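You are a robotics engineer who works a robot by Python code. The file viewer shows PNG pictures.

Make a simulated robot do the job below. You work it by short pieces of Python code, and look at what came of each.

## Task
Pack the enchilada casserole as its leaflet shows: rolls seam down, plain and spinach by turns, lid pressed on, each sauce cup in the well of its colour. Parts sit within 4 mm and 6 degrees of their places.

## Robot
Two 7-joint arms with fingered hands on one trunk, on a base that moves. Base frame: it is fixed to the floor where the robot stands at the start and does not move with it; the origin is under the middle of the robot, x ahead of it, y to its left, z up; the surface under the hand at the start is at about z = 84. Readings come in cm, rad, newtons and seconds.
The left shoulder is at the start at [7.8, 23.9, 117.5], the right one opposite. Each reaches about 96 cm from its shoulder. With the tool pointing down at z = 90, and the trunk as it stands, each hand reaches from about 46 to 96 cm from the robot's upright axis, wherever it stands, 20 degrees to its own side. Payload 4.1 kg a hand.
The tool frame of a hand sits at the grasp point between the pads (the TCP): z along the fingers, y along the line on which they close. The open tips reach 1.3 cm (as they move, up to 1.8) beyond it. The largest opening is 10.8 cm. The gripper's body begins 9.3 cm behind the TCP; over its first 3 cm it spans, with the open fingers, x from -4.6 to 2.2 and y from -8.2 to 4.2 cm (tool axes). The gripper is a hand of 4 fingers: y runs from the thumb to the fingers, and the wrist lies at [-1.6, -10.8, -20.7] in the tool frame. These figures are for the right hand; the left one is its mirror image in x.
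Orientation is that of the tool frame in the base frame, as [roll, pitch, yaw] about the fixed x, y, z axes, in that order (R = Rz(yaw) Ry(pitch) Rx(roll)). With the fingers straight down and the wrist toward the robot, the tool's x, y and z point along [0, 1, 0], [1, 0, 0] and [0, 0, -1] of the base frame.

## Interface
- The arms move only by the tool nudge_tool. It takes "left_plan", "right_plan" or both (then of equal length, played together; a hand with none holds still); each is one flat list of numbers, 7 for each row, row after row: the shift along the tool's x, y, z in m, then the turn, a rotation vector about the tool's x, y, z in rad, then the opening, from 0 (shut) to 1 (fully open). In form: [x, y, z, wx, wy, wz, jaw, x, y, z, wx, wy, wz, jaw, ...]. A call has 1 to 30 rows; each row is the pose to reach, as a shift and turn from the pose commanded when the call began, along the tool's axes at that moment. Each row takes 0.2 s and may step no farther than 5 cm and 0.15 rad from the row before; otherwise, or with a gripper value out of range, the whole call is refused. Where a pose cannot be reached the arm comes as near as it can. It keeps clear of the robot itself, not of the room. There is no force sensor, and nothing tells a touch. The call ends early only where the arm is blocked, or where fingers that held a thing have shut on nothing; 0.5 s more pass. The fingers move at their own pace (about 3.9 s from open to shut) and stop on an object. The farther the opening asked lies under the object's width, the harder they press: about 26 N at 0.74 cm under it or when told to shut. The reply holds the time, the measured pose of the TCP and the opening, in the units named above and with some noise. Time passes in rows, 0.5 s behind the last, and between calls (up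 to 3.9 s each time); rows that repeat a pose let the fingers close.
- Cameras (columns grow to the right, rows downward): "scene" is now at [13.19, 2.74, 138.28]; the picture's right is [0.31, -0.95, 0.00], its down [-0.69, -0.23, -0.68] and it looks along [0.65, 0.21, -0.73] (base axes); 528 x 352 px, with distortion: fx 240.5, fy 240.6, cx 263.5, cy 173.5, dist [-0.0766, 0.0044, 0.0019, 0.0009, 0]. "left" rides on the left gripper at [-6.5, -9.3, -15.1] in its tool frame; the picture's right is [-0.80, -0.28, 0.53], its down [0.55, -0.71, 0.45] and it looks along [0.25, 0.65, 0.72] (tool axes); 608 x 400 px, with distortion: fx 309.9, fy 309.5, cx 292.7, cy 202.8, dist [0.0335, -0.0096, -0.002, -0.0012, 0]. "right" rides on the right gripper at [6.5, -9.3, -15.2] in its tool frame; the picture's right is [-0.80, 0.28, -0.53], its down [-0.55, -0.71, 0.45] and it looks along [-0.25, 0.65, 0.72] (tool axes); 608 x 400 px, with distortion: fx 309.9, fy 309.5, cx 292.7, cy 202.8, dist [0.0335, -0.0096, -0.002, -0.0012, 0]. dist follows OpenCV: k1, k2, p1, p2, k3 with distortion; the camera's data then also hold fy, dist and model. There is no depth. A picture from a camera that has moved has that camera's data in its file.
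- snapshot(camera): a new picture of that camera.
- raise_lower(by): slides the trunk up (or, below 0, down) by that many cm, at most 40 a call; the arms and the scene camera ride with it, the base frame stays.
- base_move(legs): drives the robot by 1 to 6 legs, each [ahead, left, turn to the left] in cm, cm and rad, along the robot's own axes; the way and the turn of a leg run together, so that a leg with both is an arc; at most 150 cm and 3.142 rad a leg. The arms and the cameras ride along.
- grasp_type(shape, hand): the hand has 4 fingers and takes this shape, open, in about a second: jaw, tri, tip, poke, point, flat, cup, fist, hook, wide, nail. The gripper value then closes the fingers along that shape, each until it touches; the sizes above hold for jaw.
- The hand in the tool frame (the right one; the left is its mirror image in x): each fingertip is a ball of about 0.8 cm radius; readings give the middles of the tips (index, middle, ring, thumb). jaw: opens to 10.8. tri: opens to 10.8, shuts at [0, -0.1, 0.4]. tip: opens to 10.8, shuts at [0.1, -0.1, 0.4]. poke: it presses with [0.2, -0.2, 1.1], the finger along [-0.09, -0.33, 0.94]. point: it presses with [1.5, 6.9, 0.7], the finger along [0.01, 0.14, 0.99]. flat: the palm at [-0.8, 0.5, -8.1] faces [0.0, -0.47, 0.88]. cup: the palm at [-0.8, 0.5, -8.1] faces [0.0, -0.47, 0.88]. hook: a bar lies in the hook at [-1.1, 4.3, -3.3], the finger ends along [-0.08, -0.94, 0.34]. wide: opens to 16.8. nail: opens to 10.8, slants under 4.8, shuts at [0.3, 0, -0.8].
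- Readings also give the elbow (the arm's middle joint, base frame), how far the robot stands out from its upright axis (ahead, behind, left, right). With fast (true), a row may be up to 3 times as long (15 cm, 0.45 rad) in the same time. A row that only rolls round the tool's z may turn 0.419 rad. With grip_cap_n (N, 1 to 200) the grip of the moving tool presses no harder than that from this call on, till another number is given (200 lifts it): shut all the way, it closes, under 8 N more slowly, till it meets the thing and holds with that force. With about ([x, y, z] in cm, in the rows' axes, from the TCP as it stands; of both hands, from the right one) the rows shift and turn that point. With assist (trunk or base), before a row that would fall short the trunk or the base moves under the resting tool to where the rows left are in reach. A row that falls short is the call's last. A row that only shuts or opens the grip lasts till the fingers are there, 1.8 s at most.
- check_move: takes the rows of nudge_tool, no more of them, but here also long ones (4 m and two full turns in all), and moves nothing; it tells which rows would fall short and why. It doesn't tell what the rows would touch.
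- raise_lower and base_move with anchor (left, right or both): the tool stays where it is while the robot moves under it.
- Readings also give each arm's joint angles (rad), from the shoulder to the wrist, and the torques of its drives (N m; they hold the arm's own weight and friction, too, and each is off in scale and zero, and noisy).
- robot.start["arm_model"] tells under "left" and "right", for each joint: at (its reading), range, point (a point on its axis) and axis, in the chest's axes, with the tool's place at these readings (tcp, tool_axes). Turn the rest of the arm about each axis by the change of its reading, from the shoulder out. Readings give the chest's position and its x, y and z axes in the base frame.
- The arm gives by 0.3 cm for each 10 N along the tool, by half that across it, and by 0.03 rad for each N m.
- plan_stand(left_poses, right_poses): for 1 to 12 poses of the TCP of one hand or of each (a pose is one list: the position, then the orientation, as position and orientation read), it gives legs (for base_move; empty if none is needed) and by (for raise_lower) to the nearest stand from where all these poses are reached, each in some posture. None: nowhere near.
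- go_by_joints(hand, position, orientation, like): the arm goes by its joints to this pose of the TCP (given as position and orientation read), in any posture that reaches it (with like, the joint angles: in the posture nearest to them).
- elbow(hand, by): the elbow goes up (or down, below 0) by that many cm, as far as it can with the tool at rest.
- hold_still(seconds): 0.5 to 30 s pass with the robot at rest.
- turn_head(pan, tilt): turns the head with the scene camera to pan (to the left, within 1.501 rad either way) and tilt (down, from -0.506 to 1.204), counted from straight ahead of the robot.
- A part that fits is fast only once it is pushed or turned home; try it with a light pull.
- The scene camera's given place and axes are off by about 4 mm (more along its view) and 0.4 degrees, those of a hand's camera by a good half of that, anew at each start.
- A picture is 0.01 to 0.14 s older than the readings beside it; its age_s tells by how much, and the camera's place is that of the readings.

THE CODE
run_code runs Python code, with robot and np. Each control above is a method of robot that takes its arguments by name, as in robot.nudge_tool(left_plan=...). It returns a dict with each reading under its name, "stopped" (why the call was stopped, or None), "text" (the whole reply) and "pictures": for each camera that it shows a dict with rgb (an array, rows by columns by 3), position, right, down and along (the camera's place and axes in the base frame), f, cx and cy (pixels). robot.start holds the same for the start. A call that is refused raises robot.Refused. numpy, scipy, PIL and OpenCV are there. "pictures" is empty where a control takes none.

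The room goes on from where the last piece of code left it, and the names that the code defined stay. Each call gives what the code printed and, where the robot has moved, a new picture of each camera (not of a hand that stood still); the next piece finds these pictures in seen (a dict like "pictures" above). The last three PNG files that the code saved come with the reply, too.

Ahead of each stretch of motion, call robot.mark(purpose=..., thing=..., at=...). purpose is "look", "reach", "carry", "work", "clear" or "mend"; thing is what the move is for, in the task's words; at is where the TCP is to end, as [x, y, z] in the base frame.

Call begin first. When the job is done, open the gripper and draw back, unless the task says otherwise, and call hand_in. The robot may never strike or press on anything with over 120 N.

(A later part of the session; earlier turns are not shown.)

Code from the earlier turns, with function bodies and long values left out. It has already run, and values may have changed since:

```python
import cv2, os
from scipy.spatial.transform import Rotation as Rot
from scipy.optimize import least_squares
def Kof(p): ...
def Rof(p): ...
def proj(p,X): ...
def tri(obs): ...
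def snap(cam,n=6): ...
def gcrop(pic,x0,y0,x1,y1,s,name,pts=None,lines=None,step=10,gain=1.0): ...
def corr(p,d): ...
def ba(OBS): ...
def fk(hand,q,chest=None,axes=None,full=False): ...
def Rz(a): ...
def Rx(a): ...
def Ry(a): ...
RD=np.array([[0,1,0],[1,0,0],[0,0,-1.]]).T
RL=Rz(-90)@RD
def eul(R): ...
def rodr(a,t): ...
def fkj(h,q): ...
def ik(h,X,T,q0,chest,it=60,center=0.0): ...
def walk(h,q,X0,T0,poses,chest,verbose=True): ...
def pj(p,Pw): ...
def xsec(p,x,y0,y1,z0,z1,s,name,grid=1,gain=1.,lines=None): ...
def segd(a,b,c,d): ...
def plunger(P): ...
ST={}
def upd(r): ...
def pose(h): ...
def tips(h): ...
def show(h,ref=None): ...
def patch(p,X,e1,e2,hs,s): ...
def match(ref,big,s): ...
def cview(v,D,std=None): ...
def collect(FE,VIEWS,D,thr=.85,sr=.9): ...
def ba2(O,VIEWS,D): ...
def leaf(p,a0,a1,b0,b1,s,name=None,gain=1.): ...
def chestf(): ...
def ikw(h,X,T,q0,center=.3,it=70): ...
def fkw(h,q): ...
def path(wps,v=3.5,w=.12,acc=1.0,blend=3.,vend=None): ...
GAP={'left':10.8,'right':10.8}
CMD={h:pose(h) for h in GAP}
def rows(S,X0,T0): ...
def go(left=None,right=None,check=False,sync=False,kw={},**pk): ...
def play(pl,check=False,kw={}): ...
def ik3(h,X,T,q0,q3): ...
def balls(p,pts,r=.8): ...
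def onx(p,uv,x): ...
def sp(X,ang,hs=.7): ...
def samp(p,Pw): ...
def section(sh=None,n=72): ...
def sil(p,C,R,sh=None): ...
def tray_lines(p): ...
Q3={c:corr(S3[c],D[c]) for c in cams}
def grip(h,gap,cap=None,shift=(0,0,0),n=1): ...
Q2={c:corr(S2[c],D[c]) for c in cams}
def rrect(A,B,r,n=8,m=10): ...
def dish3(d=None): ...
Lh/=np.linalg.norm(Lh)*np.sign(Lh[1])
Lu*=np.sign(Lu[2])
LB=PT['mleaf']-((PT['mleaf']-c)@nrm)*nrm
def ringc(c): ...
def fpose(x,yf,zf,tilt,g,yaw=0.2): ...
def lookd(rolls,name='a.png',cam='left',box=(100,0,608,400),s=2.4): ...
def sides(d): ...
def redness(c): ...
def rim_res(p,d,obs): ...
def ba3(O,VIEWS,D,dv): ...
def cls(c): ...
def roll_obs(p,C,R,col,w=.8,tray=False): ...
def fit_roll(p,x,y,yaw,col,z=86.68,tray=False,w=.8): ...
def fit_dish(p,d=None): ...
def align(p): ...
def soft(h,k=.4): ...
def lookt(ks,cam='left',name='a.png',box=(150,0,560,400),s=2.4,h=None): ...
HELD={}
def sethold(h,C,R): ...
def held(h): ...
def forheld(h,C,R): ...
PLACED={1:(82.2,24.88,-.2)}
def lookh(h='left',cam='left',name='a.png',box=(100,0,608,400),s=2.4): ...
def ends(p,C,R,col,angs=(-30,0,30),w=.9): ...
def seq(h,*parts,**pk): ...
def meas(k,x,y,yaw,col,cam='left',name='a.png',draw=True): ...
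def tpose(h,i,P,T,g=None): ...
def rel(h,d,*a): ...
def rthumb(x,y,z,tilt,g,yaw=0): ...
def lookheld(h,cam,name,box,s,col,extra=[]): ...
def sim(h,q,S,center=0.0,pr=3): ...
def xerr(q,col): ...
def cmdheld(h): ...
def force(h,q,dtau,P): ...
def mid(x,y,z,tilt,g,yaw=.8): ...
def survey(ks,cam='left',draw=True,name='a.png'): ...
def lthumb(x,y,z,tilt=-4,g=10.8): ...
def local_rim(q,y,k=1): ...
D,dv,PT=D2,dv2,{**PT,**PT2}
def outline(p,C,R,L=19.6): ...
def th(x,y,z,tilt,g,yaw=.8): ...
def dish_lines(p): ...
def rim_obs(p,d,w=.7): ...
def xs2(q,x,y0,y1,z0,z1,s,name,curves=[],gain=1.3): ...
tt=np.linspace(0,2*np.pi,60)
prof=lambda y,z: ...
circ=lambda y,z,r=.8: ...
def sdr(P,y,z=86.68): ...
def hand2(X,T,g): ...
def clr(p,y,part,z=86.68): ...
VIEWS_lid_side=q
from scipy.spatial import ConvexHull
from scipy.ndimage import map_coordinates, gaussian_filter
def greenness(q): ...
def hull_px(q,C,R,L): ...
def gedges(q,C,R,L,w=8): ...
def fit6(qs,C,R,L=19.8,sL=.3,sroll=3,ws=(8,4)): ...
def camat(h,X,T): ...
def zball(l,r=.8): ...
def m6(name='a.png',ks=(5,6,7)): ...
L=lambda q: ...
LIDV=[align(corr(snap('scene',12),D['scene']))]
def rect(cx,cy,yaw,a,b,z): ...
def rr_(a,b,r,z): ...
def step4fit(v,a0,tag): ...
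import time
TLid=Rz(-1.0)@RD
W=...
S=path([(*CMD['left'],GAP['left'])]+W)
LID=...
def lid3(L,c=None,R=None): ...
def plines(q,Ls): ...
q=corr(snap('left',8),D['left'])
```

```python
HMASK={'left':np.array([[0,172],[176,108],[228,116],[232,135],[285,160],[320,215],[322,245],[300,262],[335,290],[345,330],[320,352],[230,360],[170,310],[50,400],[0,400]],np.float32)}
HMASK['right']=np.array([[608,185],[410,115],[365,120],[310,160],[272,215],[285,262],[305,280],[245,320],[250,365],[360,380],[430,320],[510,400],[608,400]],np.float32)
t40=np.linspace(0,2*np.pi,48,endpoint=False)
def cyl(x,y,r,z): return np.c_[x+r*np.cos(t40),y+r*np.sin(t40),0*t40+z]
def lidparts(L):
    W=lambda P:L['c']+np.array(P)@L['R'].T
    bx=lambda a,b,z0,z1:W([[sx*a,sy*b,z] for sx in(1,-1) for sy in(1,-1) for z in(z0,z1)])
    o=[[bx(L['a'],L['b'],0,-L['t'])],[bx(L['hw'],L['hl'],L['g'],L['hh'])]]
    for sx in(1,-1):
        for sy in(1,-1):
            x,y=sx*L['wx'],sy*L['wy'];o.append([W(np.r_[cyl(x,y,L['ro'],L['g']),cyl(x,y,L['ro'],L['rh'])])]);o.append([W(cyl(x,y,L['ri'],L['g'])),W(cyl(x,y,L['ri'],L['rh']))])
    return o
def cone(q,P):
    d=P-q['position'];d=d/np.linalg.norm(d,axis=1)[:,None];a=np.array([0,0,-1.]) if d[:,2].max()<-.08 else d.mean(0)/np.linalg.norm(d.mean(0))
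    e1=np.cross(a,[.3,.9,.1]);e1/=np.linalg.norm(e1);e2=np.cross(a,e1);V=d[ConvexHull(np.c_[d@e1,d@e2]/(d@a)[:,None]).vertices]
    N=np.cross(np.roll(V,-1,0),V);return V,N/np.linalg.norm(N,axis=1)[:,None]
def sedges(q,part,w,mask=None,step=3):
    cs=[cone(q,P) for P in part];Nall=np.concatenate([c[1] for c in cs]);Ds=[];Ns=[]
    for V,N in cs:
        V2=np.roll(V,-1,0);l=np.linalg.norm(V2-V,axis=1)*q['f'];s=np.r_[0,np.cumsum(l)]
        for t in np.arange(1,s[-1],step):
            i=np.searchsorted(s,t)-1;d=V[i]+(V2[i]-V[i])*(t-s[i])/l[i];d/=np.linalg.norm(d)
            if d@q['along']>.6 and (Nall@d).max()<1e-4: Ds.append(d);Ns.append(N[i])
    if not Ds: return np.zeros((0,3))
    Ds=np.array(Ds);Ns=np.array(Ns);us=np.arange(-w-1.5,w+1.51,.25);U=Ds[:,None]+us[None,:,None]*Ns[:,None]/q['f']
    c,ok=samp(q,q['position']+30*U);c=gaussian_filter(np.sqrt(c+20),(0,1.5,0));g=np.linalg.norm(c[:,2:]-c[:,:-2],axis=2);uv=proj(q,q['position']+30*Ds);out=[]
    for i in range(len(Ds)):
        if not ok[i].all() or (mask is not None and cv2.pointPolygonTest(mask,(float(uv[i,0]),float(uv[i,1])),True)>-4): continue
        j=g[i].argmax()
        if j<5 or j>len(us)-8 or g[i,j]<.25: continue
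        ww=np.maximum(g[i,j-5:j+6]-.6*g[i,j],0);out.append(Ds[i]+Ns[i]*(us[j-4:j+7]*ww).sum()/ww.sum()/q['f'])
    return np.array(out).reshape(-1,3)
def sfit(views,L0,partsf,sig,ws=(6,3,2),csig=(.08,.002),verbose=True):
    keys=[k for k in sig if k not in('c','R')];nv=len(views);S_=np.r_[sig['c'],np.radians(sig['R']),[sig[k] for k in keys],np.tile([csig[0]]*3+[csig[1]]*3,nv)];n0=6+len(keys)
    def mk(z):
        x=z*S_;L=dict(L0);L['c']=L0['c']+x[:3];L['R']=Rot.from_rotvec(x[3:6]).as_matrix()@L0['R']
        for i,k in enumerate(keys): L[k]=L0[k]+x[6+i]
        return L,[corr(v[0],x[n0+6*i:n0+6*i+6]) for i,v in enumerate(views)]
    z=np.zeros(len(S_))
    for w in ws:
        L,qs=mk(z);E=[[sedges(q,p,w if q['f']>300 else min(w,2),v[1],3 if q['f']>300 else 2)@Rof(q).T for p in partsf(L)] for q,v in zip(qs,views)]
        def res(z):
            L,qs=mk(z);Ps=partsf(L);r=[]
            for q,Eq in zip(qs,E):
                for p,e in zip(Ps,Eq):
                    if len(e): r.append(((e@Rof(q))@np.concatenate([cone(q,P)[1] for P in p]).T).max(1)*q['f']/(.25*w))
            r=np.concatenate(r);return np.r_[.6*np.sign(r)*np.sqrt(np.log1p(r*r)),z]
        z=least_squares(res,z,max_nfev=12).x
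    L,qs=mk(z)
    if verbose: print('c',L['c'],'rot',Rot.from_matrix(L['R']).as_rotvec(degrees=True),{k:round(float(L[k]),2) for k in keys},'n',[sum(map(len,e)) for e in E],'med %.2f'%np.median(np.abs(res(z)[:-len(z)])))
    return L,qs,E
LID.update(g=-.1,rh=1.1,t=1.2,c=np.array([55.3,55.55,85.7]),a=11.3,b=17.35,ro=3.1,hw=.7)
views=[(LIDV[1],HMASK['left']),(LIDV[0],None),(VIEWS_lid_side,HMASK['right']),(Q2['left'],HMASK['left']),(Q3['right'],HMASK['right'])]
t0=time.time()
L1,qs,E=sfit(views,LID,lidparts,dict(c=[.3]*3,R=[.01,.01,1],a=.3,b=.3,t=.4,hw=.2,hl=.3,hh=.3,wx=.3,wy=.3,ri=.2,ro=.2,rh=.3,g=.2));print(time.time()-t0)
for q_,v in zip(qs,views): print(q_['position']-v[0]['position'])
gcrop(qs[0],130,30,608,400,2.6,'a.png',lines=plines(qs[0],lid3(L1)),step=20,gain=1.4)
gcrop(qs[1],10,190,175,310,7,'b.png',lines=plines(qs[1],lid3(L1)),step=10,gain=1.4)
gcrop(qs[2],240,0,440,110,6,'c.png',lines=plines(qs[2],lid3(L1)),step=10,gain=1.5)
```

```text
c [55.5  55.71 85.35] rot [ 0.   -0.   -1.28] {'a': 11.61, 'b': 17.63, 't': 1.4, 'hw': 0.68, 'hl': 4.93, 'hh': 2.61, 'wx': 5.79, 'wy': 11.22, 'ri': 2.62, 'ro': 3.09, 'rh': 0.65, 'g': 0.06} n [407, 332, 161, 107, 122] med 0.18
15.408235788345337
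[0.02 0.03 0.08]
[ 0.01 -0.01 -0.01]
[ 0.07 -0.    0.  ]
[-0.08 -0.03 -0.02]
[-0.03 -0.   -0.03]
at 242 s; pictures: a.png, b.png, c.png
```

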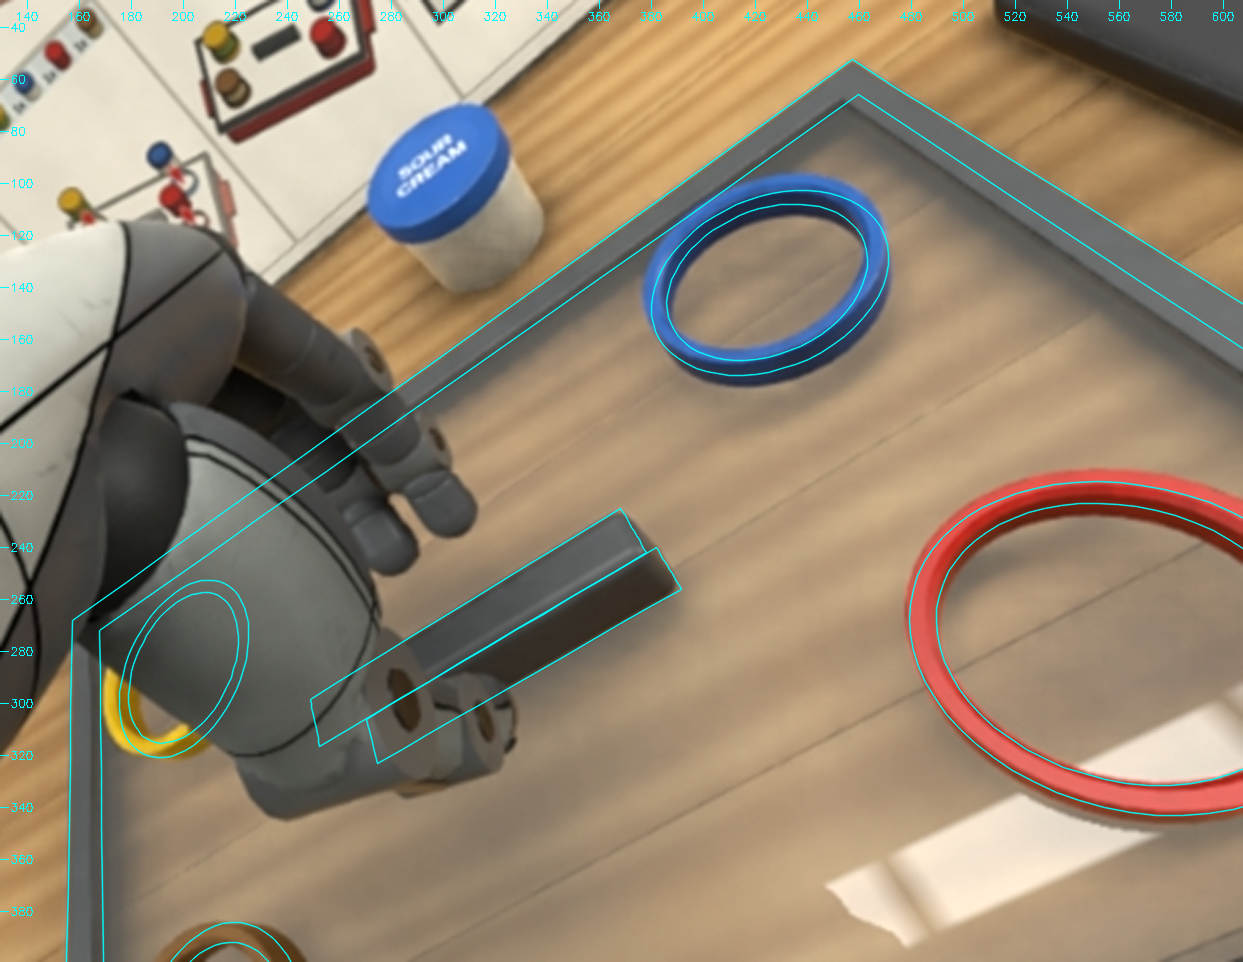

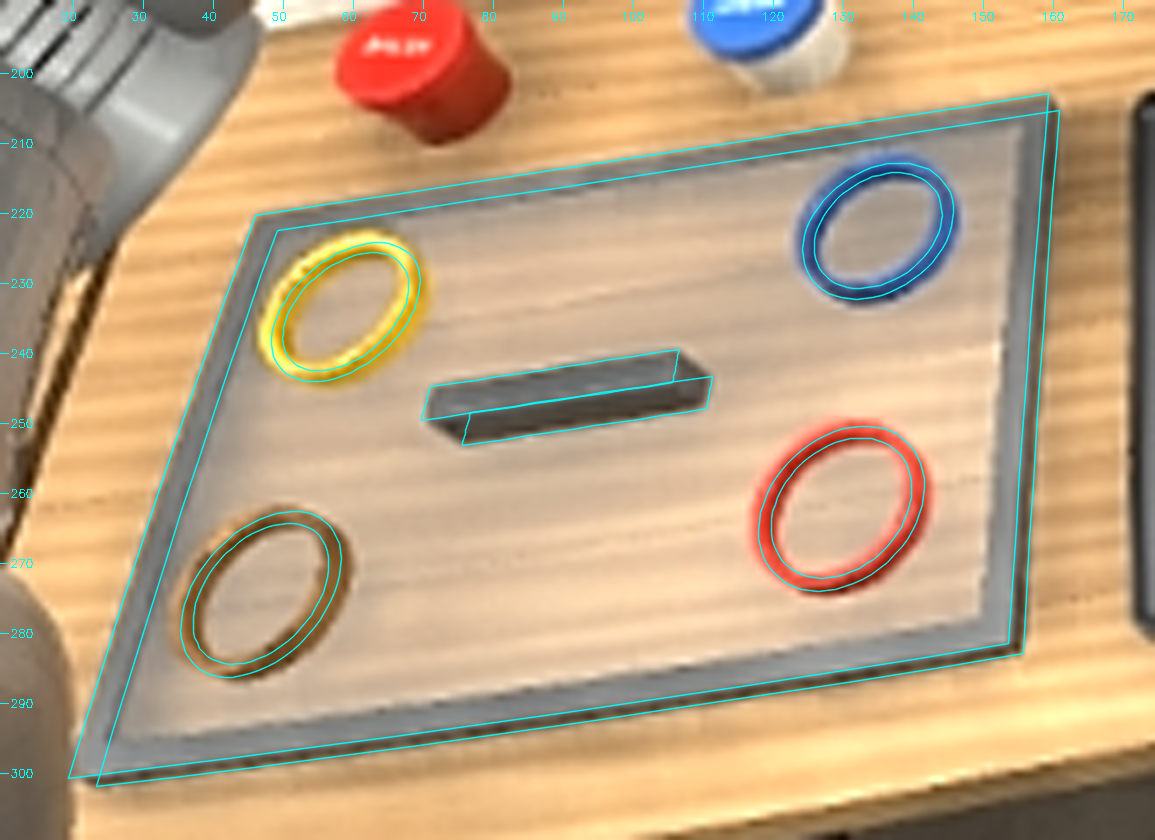

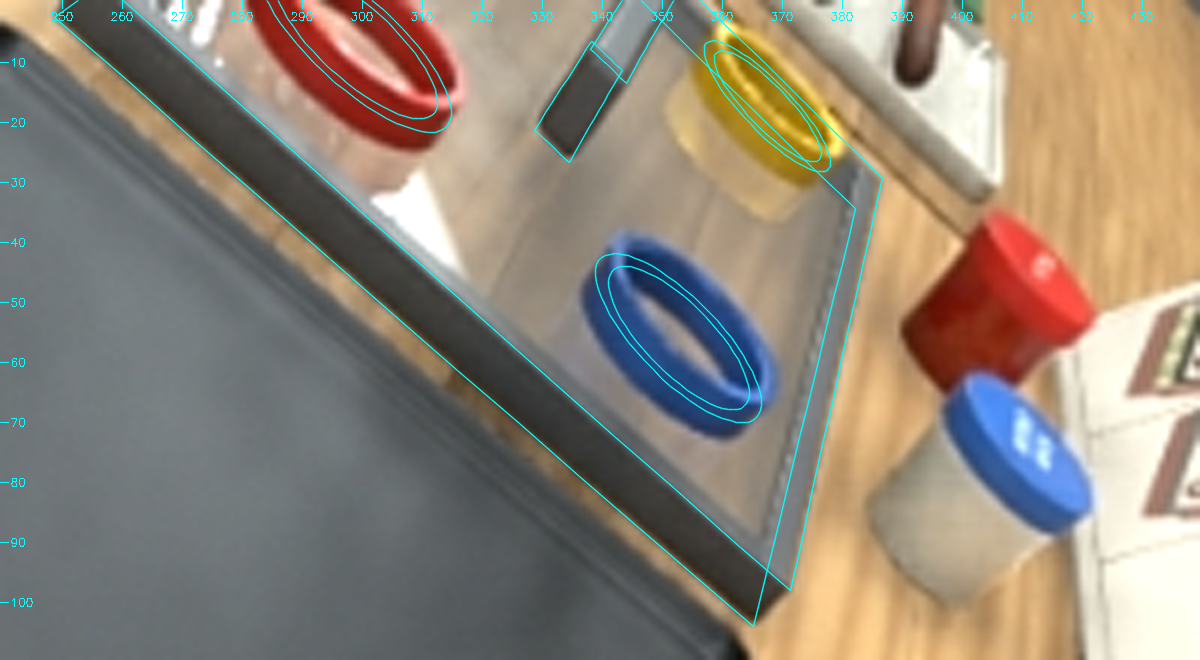

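```python
L1.update(rh=1.25,g=0.,t=1.3)
L2,qs,E=sfit(views,L1,lidparts,dict(c=[.3]*3,R=[.01,.01,1],a=.3,b=.3,t=.2,hw=.2,hl=.3,hh=.3,wx=.3,wy=.3,ri=.2,ro=.2,rh=.2,g=.1),ws=(3,2,2))
gcrop(qs[0],130,30,608,400,2.6,'a.png',lines=plines(qs[0],lid3(L2)),step=20,gain=1.4)
gcrop(qs[2],240,0,440,110,6,'c.png',lines=plines(qs[2],lid3(L2)),step=10,gain=1.5)
gcrop(LIDV[1],410,40,520,130,10,'b.png',step=10,gain=2.)
L3,_,_=sfit(views[:1],L2,lidparts,dict(c=[.3]*3,R=[.2,.2,1]),ws=(3,2),csig=(.001,.0001))
```

```text
c [55.51 55.72 85.31] rot [ 0.   -0.   -1.29] {'a': 11.63, 'b': 17.63, 't': 1.34, 'hw': 0.68, 'hl': 4.94, 'hh': 2.63, 'wx': 5.81, 'wy': 11.22, 'ri': 2.65, 'ro': 3.12, 'rh': 1.25, 'g': 0.09} n [423, 301, 167, 94, 129] med 0.15
c [55.47 55.69 85.28] rot [ 0.05 -0.   -1.3 ] {} n [422] med 0.12
at 242 s; pictures: a.png, c.png, b.png
```

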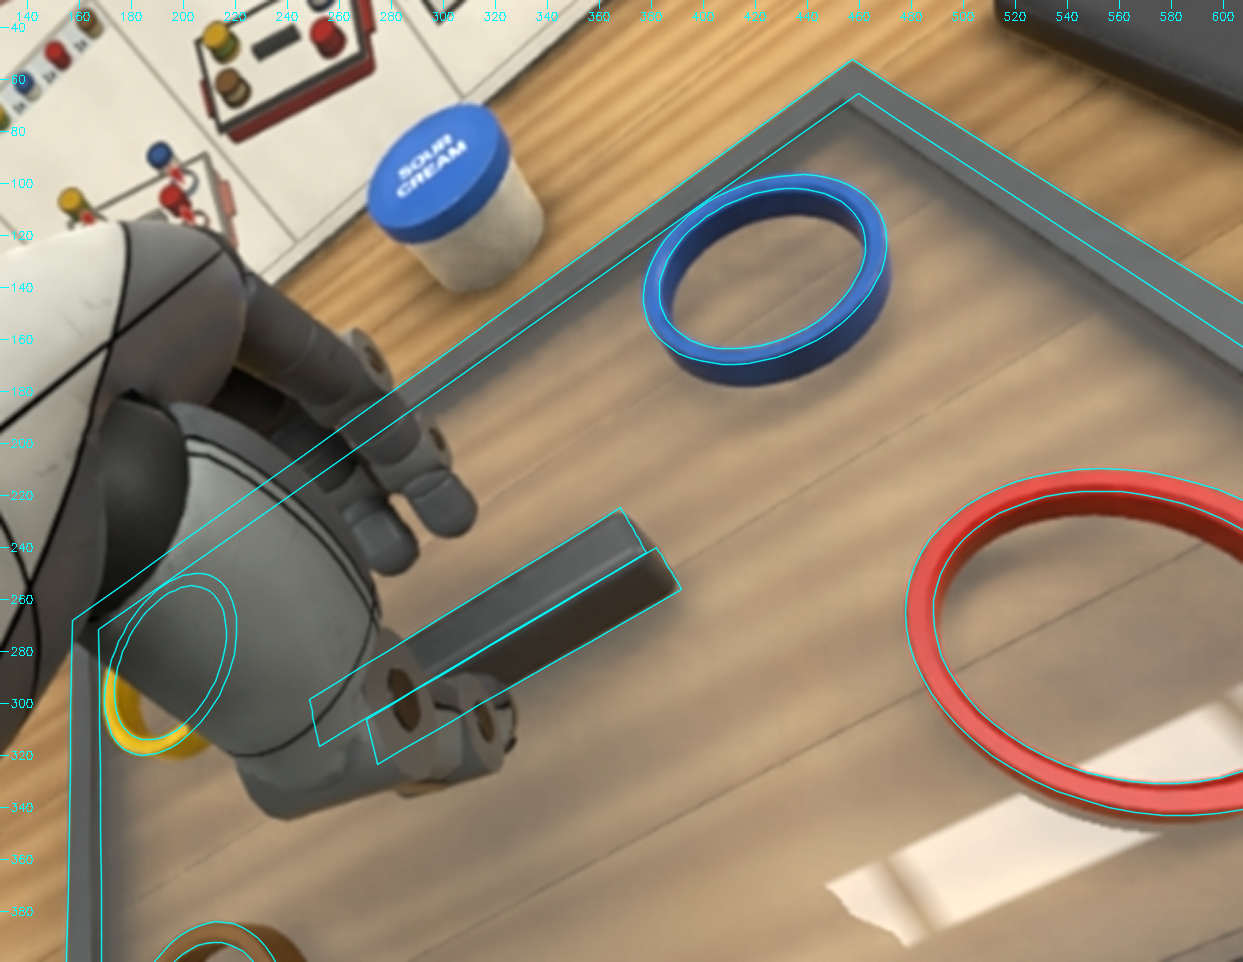

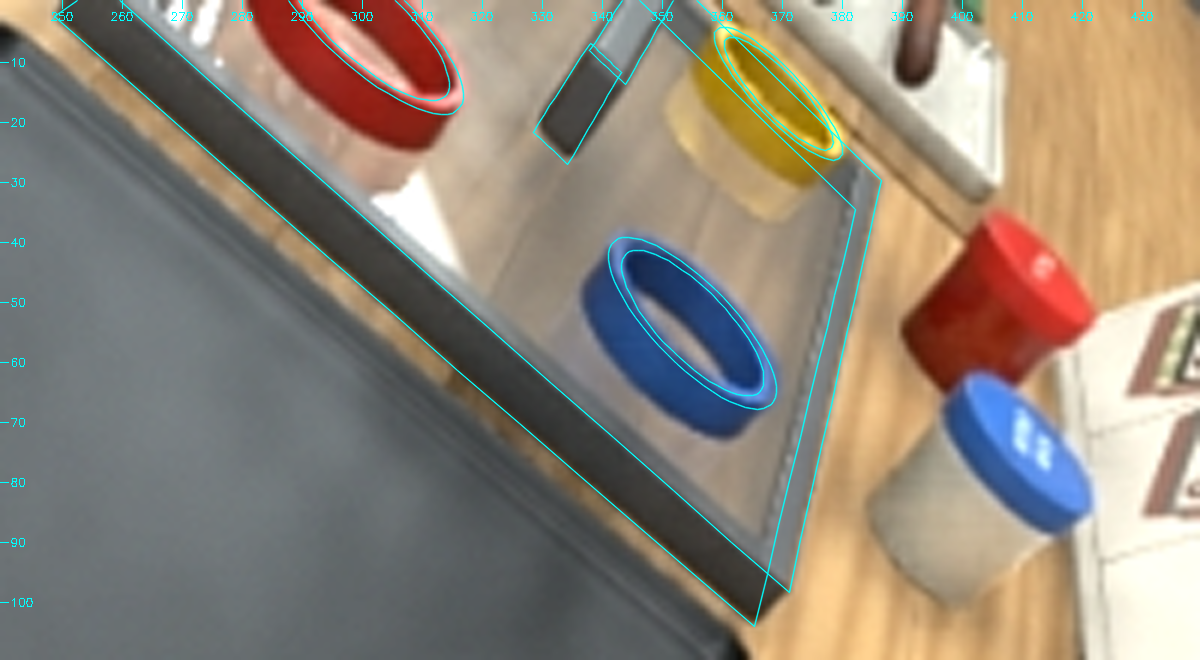

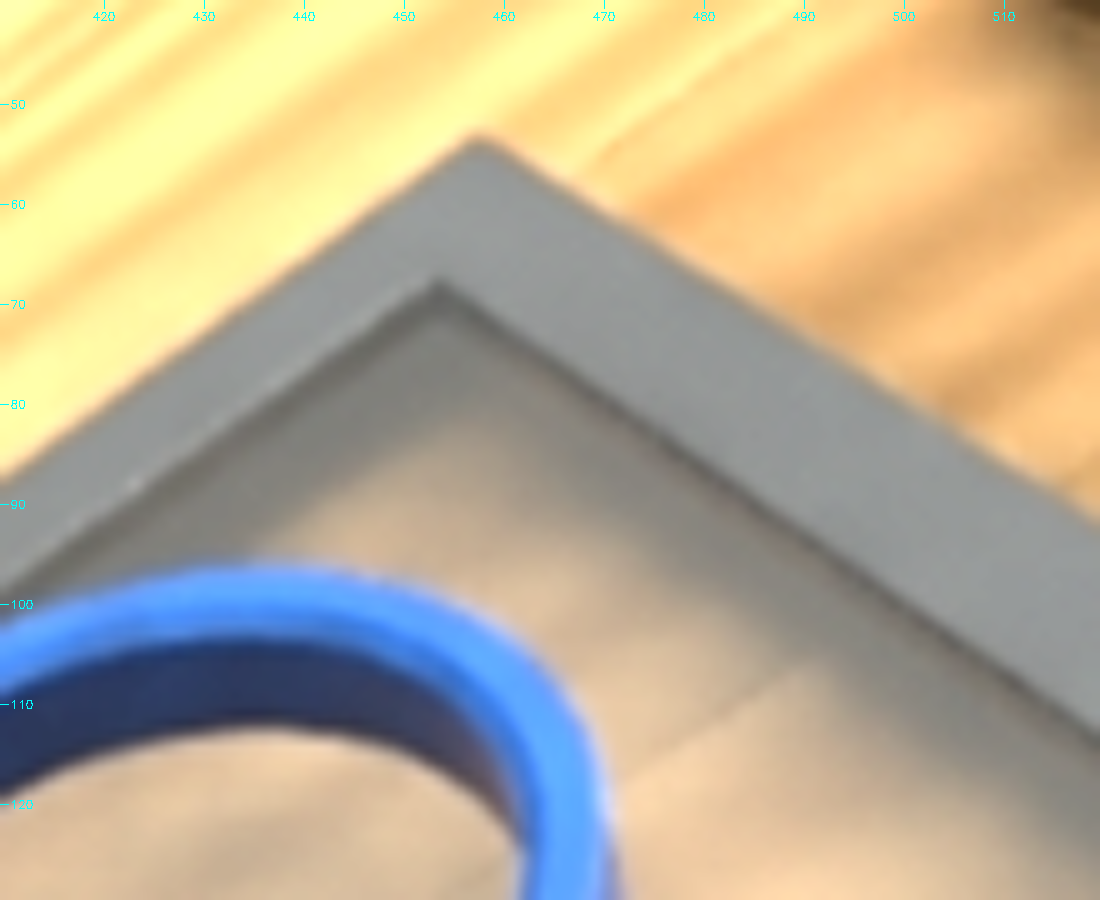

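```python
LID=L2
TLid=Rz(-.6)@RD
play({'left':seq('left',[(np.array([55.56,55.4,86.78]),TLid,2.6,0,1.2)],('g',0,1))},kw=dict(grip_cap_n=26))
show('left');print(tips('left'))
q=corr(snap('left',6),D['left'])
L3,_,_=sfit([(q,HMASK['left'])],LID,lidparts,dict(c=[.3]*3,R=[.5,.5,1]),ws=(5,2),csig=(.001,.0001))
gcrop(q,130,0,608,400,2.4,'a.png',lines=plines(q,lid3(L3))+balls(q,tips('left')),step=20,gain=1.4)
sethold('left',L3['c'],L3['R']);print(HELD['left'])
RDi=Rz(dv[2])
W=[forheld('left',(55.6,55.5,88.0),Rz(-1.3))+(1,1.2),forheld('left',(57.5,49,92.6),Rz(-1.2))+(2.5,2.2),forheld('left',(62,28,94),Rz(-.5))+(8,),forheld('left',(80,11.5,94),RDi)+(2,),forheld('left',(dv[0],dv[1],92.6),RDi)]
S=path([(*CMD['left'],0)]+W);print(len(S),sim('left',ST['left_joint angles'],S,0,2))
```

```text
rows 5
["left joints allow a turn about the tool's z of: [0.873, -1.92]"]
left t 244.9 X [55.54 55.35 86.92] rot [ 0.11 -0.25 89.21] gap 1.04 
  q [-0.552, 0.913, -0.044, 2.368, 0.314, -1.061, 0.784] elbow [13.31, 71.47, 107.82] 
  tau [-1.55, 12.52, 8.01, 5.5, -1.13, 0.54, 0.24] chest [10.65, 17.85, 127.83] 
  tips [[-0.54, 1.15, 0.44], [0.94, 1.25, 0.44], [2.69, 1.3, 0.11], [-0.01, -1.38, 0.29]]
[[56.68 54.8  86.48]
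 [56.8  56.27 86.49]
 [56.88 58.02 86.82]
 [54.16 55.36 86.63]]
c [55.49 55.82 85.33] rot [ 0.14  0.02 -1.23] {} n [440] med 0.15
(array([ 0.46, -0.06,  1.6 ]), array([[-0.01,  1.  ,  0.  ],
       [ 1.  ,  0.01,  0.  ],
       [ 0.  ,  0.  , -1.  ]]))
   [55.58 55.31 87.44] e 0.0 mg 0.12 [-0.56  0.93 -0.03  2.39  0.33 -1.08  0.8 ] elbow [ 13.65  71.71 108.03] pl 85
   [55.68 54.91 89.41] e 0.0 mg 0.08 [-0.55  0.95 -0.01  2.44  0.36 -1.12  0.81] elbow [ 14.27  72.34 108.85] pl 85
   [56.11 53.43 90.73] e 0.0 mg 0.04 [-0.51  0.97 -0.03  2.47  0.36 -1.19  0.85] elbow [ 15.73  72.44 108.54] pl 85
   [57.08 50.12 93.06] e 2.4 mg 0.02 [-0.39  0.99 -0.1   2.49  0.35 -1.32  0.93] elbow [ 19.48  72.47 107.91] pl 84
   [58.07 46.11 94.36] e 4.4 mg 0.02 [-0.24  0.97 -0.22  2.49  0.32 -1.47  0.99] elbow [ 23.86  71.13 105.89] pl 84
   [59.32 40.25 94.75] e 4.0 mg 0.02 [-0.04  0.82 -0.39  2.49  0.23 -1.68  1.  ] elbow [ 29.32  66.03 100.92] pl 80
   [60.81 33.62 95.19] e 1.1 mg 0.02 [ 0.15  0.64 -0.53  2.49  0.12 -1.86  1.  ] elbow [34.78 58.9  97.13] pl 73
   [63.53 27.42 95.49] e 0.0 mg 0.08 [ 0.31  0.53 -0.64  2.39  0.08 -1.93  1.05] elbow [39.86 53.16 96.49] pl 67
   [67.87 22.21 95.6 ] e 0.0 mg 0.10 [ 0.45  0.44 -0.67  2.22  0.08 -1.91  1.07] elbow [44.03 48.4  97.3 ] pl 62
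   [72.88 17.61 95.6 ] e 0.0 mg 0.17 [ 0.57  0.37 -0.69  2.01  0.11 -1.84  1.07] elbow [47.56 44.25 99.  ] pl 58
   [77.53 13.35 95.6 ] e 0.0 mg 0.25 [ 0.69  0.31 -0.7   1.79  0.13 -1.76  1.08] elbow [ 50.41  40.33 101.16] pl 54
   [80.4  11.01 95.26] e 0.0 mg 0.32 [ 0.76  0.27 -0.71  1.65  0.14 -1.69  1.08] elbow [ 51.82  38.07 102.63] pl 53
   [82.13 10.37 94.2 ] e 0.0 mg 0.38 [ 0.78  0.26 -0.71  1.56  0.15 -1.63  1.08] elbow [ 52.27  37.36 103.16] pl 53
25 (array([ 0.78,  0.26, -0.71,  1.56,  0.15, -1.63,  1.08]), np.float64(53.0), np.float64(96.5))
at 245 s; pictures: scene, left, a.png
```

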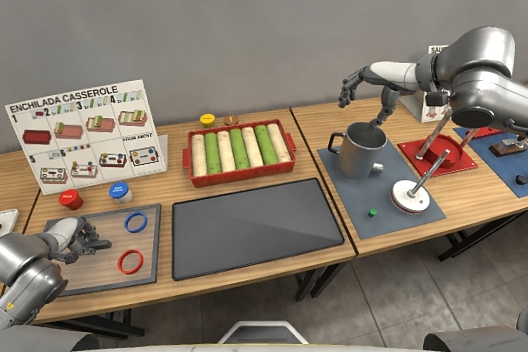

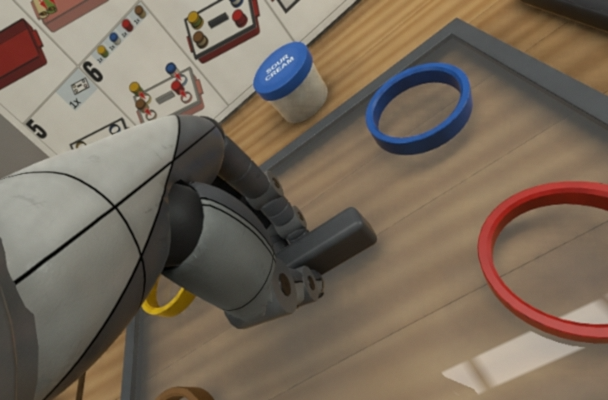

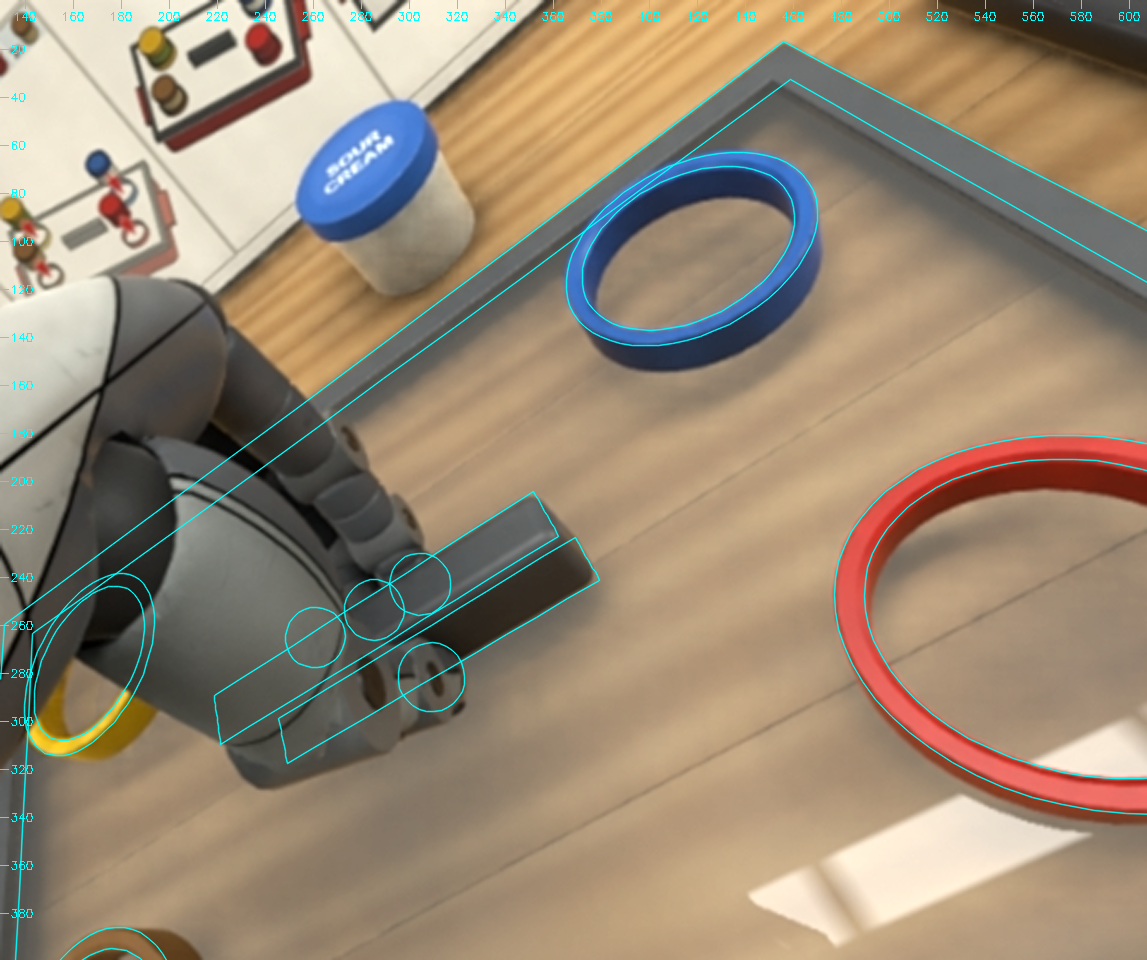

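```python
W=[forheld('left',(55.7,55.7,88.0),Rz(-1.3))+(1,1.2),forheld('left',(57.3,54.5,91.2),Rz(-1.2))+(1.5,1.8),forheld('left',(63.5,44,92.6),Rz(-1))+(5,),forheld('left',(68,14.5,93.6),Rz(-.2))+(7,),forheld('left',(80.5,11,93.6),RDi)+(2,),forheld('left',(dv[0],dv[1],92.5),RDi)]
S=path([(*CMD['left'],0)]+W,v=3.2);print(len(S),sim('left',ST['left_joint angles'],S,0,2))
nl=np.cross(Lh,Lu)
for X,T,g in S:
    c=X+T@HELD['left'][0];P=c+[11.63,17.63,-1.3];d=P-LB
    print(np.round(c,1),'leaf %.1f'%np.hypot(max(0,-d@nl*np.sign(nl[0])),max(0,-d@Lh)),end=' | ')
play({'left':S},check=True);
```

```text
[55.6  55.36 87.46] e 0.0 mg 0.12 [-0.56  0.93 -0.03  2.39  0.33 -1.08  0.8 ] elbow [ 13.66  71.73 108.06] pl 85
   [55.81 55.19 89.47] e 0.0 mg 0.08 [-0.55  0.96  0.    2.43  0.37 -1.12  0.81] elbow [ 14.31  72.46 109.03] pl 85
   [56.59 54.6  91.28] e 0.0 mg 0.05 [-0.52  0.99  0.01  2.46  0.4  -1.17  0.84] elbow [ 15.78  73.02 109.54] pl 85
   [57.9  53.08 92.9 ] e 0.0 mg 0.03 [-0.45  1.02 -0.01  2.48  0.43 -1.24  0.88] elbow [ 18.4   73.25 109.38] pl 85
   [59.96 49.61 93.39] e 0.0 mg 0.03 [-0.29  1.01 -0.13  2.49  0.39 -1.35  0.94] elbow [ 22.82  72.27 107.53] pl 84
   [62.83 44.09 94.03] e 0.0 mg 0.05 [-0.06  0.95 -0.31  2.47  0.35 -1.5   1.01] elbow [ 29.52  69.46 104.84] pl 84
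   [64.39 38.03 94.38] e 0.0 mg 0.07 [ 0.13  0.85 -0.48  2.44  0.28 -1.65  1.07] elbow [ 35.1   65.16 102.24] pl 77
   [65.34 31.82 94.59] e 0.0 mg 0.12 [ 0.28  0.73 -0.62  2.39  0.21 -1.77  1.12] elbow [ 39.68  59.9  100.26] pl 71
   [66.29 25.61 94.8 ] e 0.0 mg 0.15 [ 0.41  0.6  -0.72  2.31  0.16 -1.86  1.17] elbow [43.44 54.21 99.21] pl 65
   [67.32 19.41 95.01] e 0.0 mg 0.10 [ 0.52  0.47 -0.8   2.2   0.13 -1.91  1.21] elbow [46.36 48.45 99.03] pl 59
   [70.56 14.15 95.17] e 0.0 mg 0.14 [ 0.63  0.38 -0.83  2.02  0.14 -1.87  1.22] elbow [ 49.1   43.6  100.23] pl 54
   [76.25 11.74 95.2 ] e 0.0 mg 0.25 [ 0.73  0.35 -0.8   1.81  0.18 -1.76  1.2 ] elbow [ 51.65  41.06 102.49] pl 53
   [80.24 10.66 95.07] e 0.0 mg 0.33 [ 0.8   0.33 -0.79  1.66  0.22 -1.67  1.17] elbow [ 53.18  39.54 104.16] pl 53
   [82.13 10.37 94.1 ] e 0.0 mg 0.40 [ 0.82  0.32 -0.8   1.58  0.23 -1.61  1.16] elbow [ 53.59  38.98 104.67] pl 53
27 (array([ 0.82,  0.32, -0.8 ,  1.58,  0.23, -1.61,  1.16]), np.float64(52.6), np.float64(99.0))
[55.6 55.8 85.9] leaf 10.1 | [55.6 55.8 87. ] leaf 10.6 | [55.8 55.7 87.9] leaf 10.9 | [56.  55.4 88.7] leaf 11.1 | [56.5 55.1 89.7] leaf 11.2 | [57.2 54.5 90.7] leaf 11.2 | [57.9 53.5 91.3] leaf 10.9 | [58.7 52.2 91.5] leaf 10.4 | [59.9 50.1 91.8] leaf 9.5 | [61.5 47.4 92.1] leaf 8.4 | [62.8 44.6 92.4] leaf 7.5 | [63.7 41.6 92.7] leaf 6.9 | [64.3 38.5 92.8] leaf 6.6 | [64.8 35.4 92.9] leaf 6.4 | [65.3 32.3 93. ] leaf 6.1 | [65.8 29.2 93.1] leaf 5.9 | [66.2 26.1 93.2] leaf 5.7 | [66.7 23.  93.3] leaf 5.4 | [67.3 19.9 93.4] leaf 5.1 | [68.5 17.  93.5] leaf 4.7 | [70.5 14.6 93.6] leaf 5.1 | [73.2 13.1 93.6] leaf 6.0 | [76.2 12.2 93.6] leaf 7.0 | [78.5 11.6 93.6] leaf 7.8 | [80.2 11.1 93.5] leaf 8.3 | [81.6 10.9 92.9] leaf 8.6 | [82.1 10.8 92.5] leaf 8.7 | rows 27 every row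 is in reach
left fingertips at the last pose, as now bent (base frame): [[83.4, 9.8, 93.8], [83.4, 11.4, 93.8], [83.4, 13.1, 94.1], [80.8, 10.3, 93.9]]
at 245 s; pictures: scene
```

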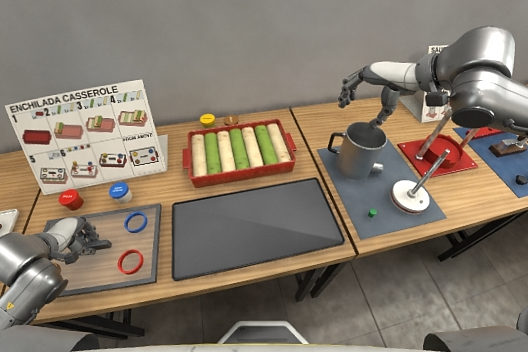

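```python
robot.mark(purpose='carry',thing='lid onto the dish',at=[82.1,10.4,91.8])
tauA=np.array(ST['left_joint torques'])
play({'left':S[:3]});show('left')
print(force('left',ST['left_joint angles'],np.array(ST['left_joint torques'])-tauA,pose('left')[0]))
def lidnow(name='a.png',n=5):
    q=corr(snap('left',n),D['left']);c,R=held('left');print('model',c,Rot.from_matrix(R).as_rotvec(degrees=True))
    L3,_,_=sfit([(q,HMASK['left'])],{**LID,'c':c,'R':R},lidparts,dict(c=[.3]*3,R=[1,1,1]),ws=(7,3,2),csig=(.001,.0001))
    gcrop(q,100,0,608,400,2.4,name,lines=plines(q,lid3(L3)),step=20,gain=1.4);return q,L3
q,L3=lidnow()
```

```text
rows 3
["left joints allow a turn about the tool's z of: [0.873, -1.047]"]
left t 246.0 X [55.78 54.92 89.42] rot [ 0.02 -0.16 89.38] gap 1.0 
  q [-0.548, 0.953, -0.002, 2.424, 0.361, -1.119, 0.81] elbow [14.93, 72.45, 108.7] 
  tau [0.65, 12.56, 8.61, 6.26, -1.56, 0.95, 0.15] chest [10.68, 17.89, 127.83] 
  tips [[-0.51, 1.26, 0.37], [1.01, 1.13, 0.45], [2.83, 1.07, 0.01], [-0.01, -1.38, 0.29]]
[ 2.09 -0.52  1.64]
model [55.73 55.39 87.82] [ 0.03  0.02 -1.06]
c [55.87 55.49 87.16] rot [-0.56  0.42 -0.02] {} n [155] med 0.63
at 246 s; pictures: scene, left, a.png
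```

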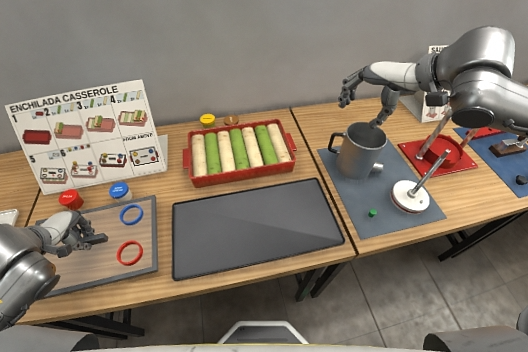

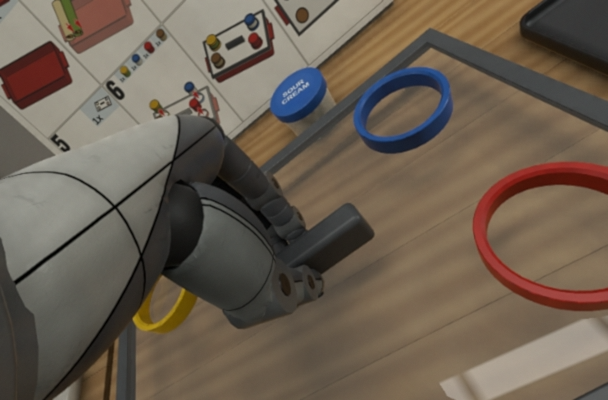

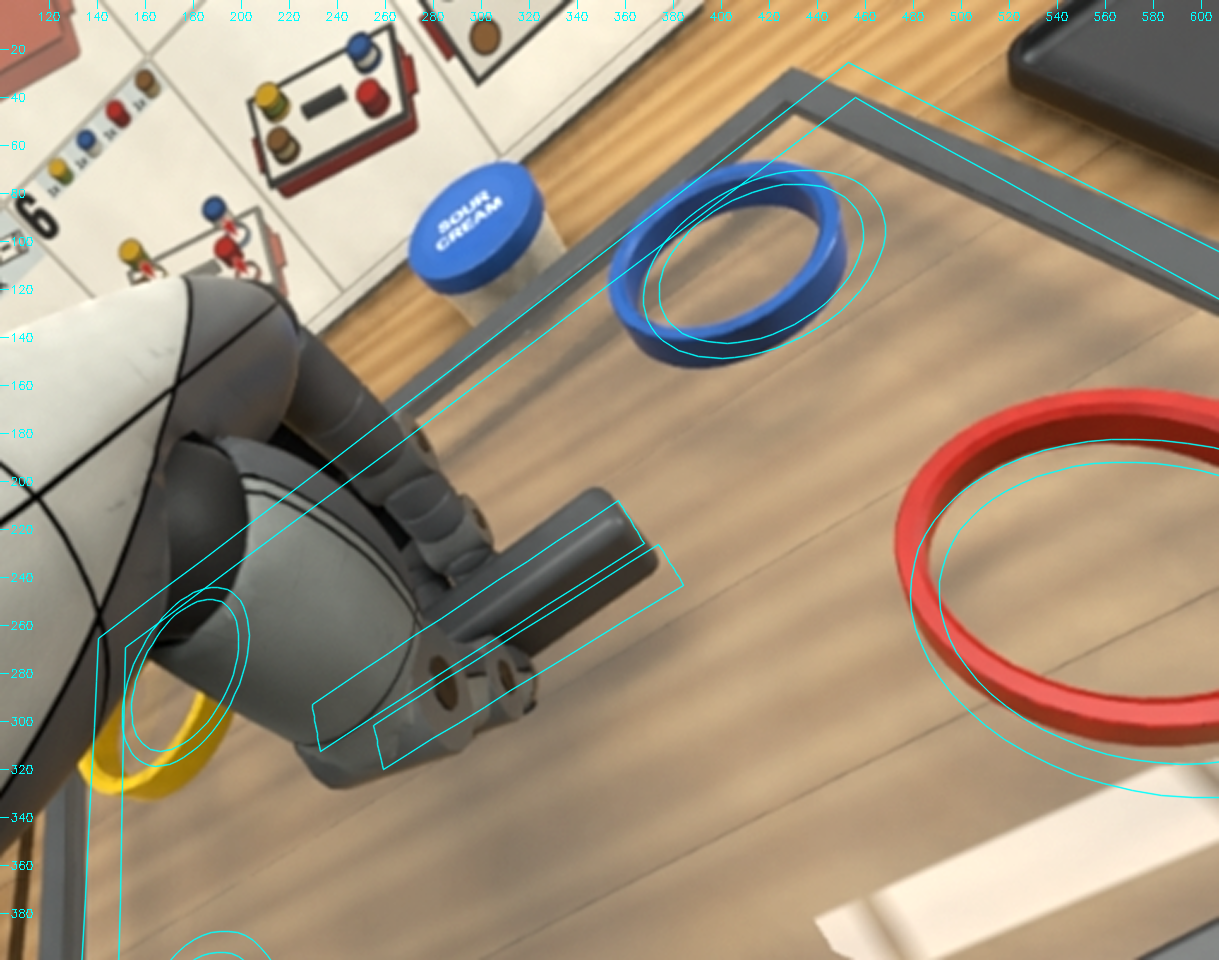

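```python
def lidpnp(q,pts,c,R):
    Pm=np.array([p for p,_ in pts],float);uv=np.array([u for _,u in pts],float)
    f=lambda x:np.r_[(proj(q,c+x[:3]+Pm@(Rot.from_rotvec(x[3:]).as_matrix()@R).T)-uv).ravel(),x[:3]/.1]
    s=least_squares(f,np.zeros(6));print(np.round(s.fun,1));return c+s.x[:3],Rot.from_rotvec(s.x[3:]).as_matrix()@R
c,R=lidpnp(q,[((11.63,-17.63,0),(430,28)),((5.81,-11.22,1.25),(402,101)),((-5.81,-11.22,1.25),(564,224)),((-.68,-4.94,0),(375,234))],*held('left'))
print(c,Rot.from_matrix(R).as_rotvec(degrees=True))
q3=corr(snap('scene',8),D['scene'])
L3,_,_=sfit([(q,HMASK['left'])],{**LID,'c':c,'R':R},lidparts,dict(c=[.3]*3,R=[3,3,3]),ws=(9,5,3,2),csig=(.001,.0001))
gcrop(q,100,0,608,400,2.4,'a.png',lines=plines(q,lid3(L3))+balls(q,tips('left')),step=20,gain=1.4)
gcrop(q3,10,170,175,310,7,'b.png',lines=plines(q3,lid3(L3)),step=10,gain=1.4)
print((tips('left')-L3['c'])@L3['R'],lid3(L3)[1][::12])
```

```text
[ 1.2 -0.8 -2.3  1.6 -0.6 -0.2  3.4  0.2  1.1  1.   2.1]
[55.85 55.49 88.03] [1.77 0.57 4.3 ]
c [55.8  55.62 88.01] rot [1.25 0.54 4.37] {} n [411] med 0.14
[[ 1.13 -1.29  1.08]
 [ 1.13  0.23  0.97]
 [ 1.23  2.06  1.38]
 [-1.46 -0.56  1.12]] [[45.54 37.19 86.37]
 [68.72 38.96 86.17]
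 [66.04 74.11 86.96]
 [42.85 72.34 87.16]]
at 246 s; pictures: a.png, b.png
```

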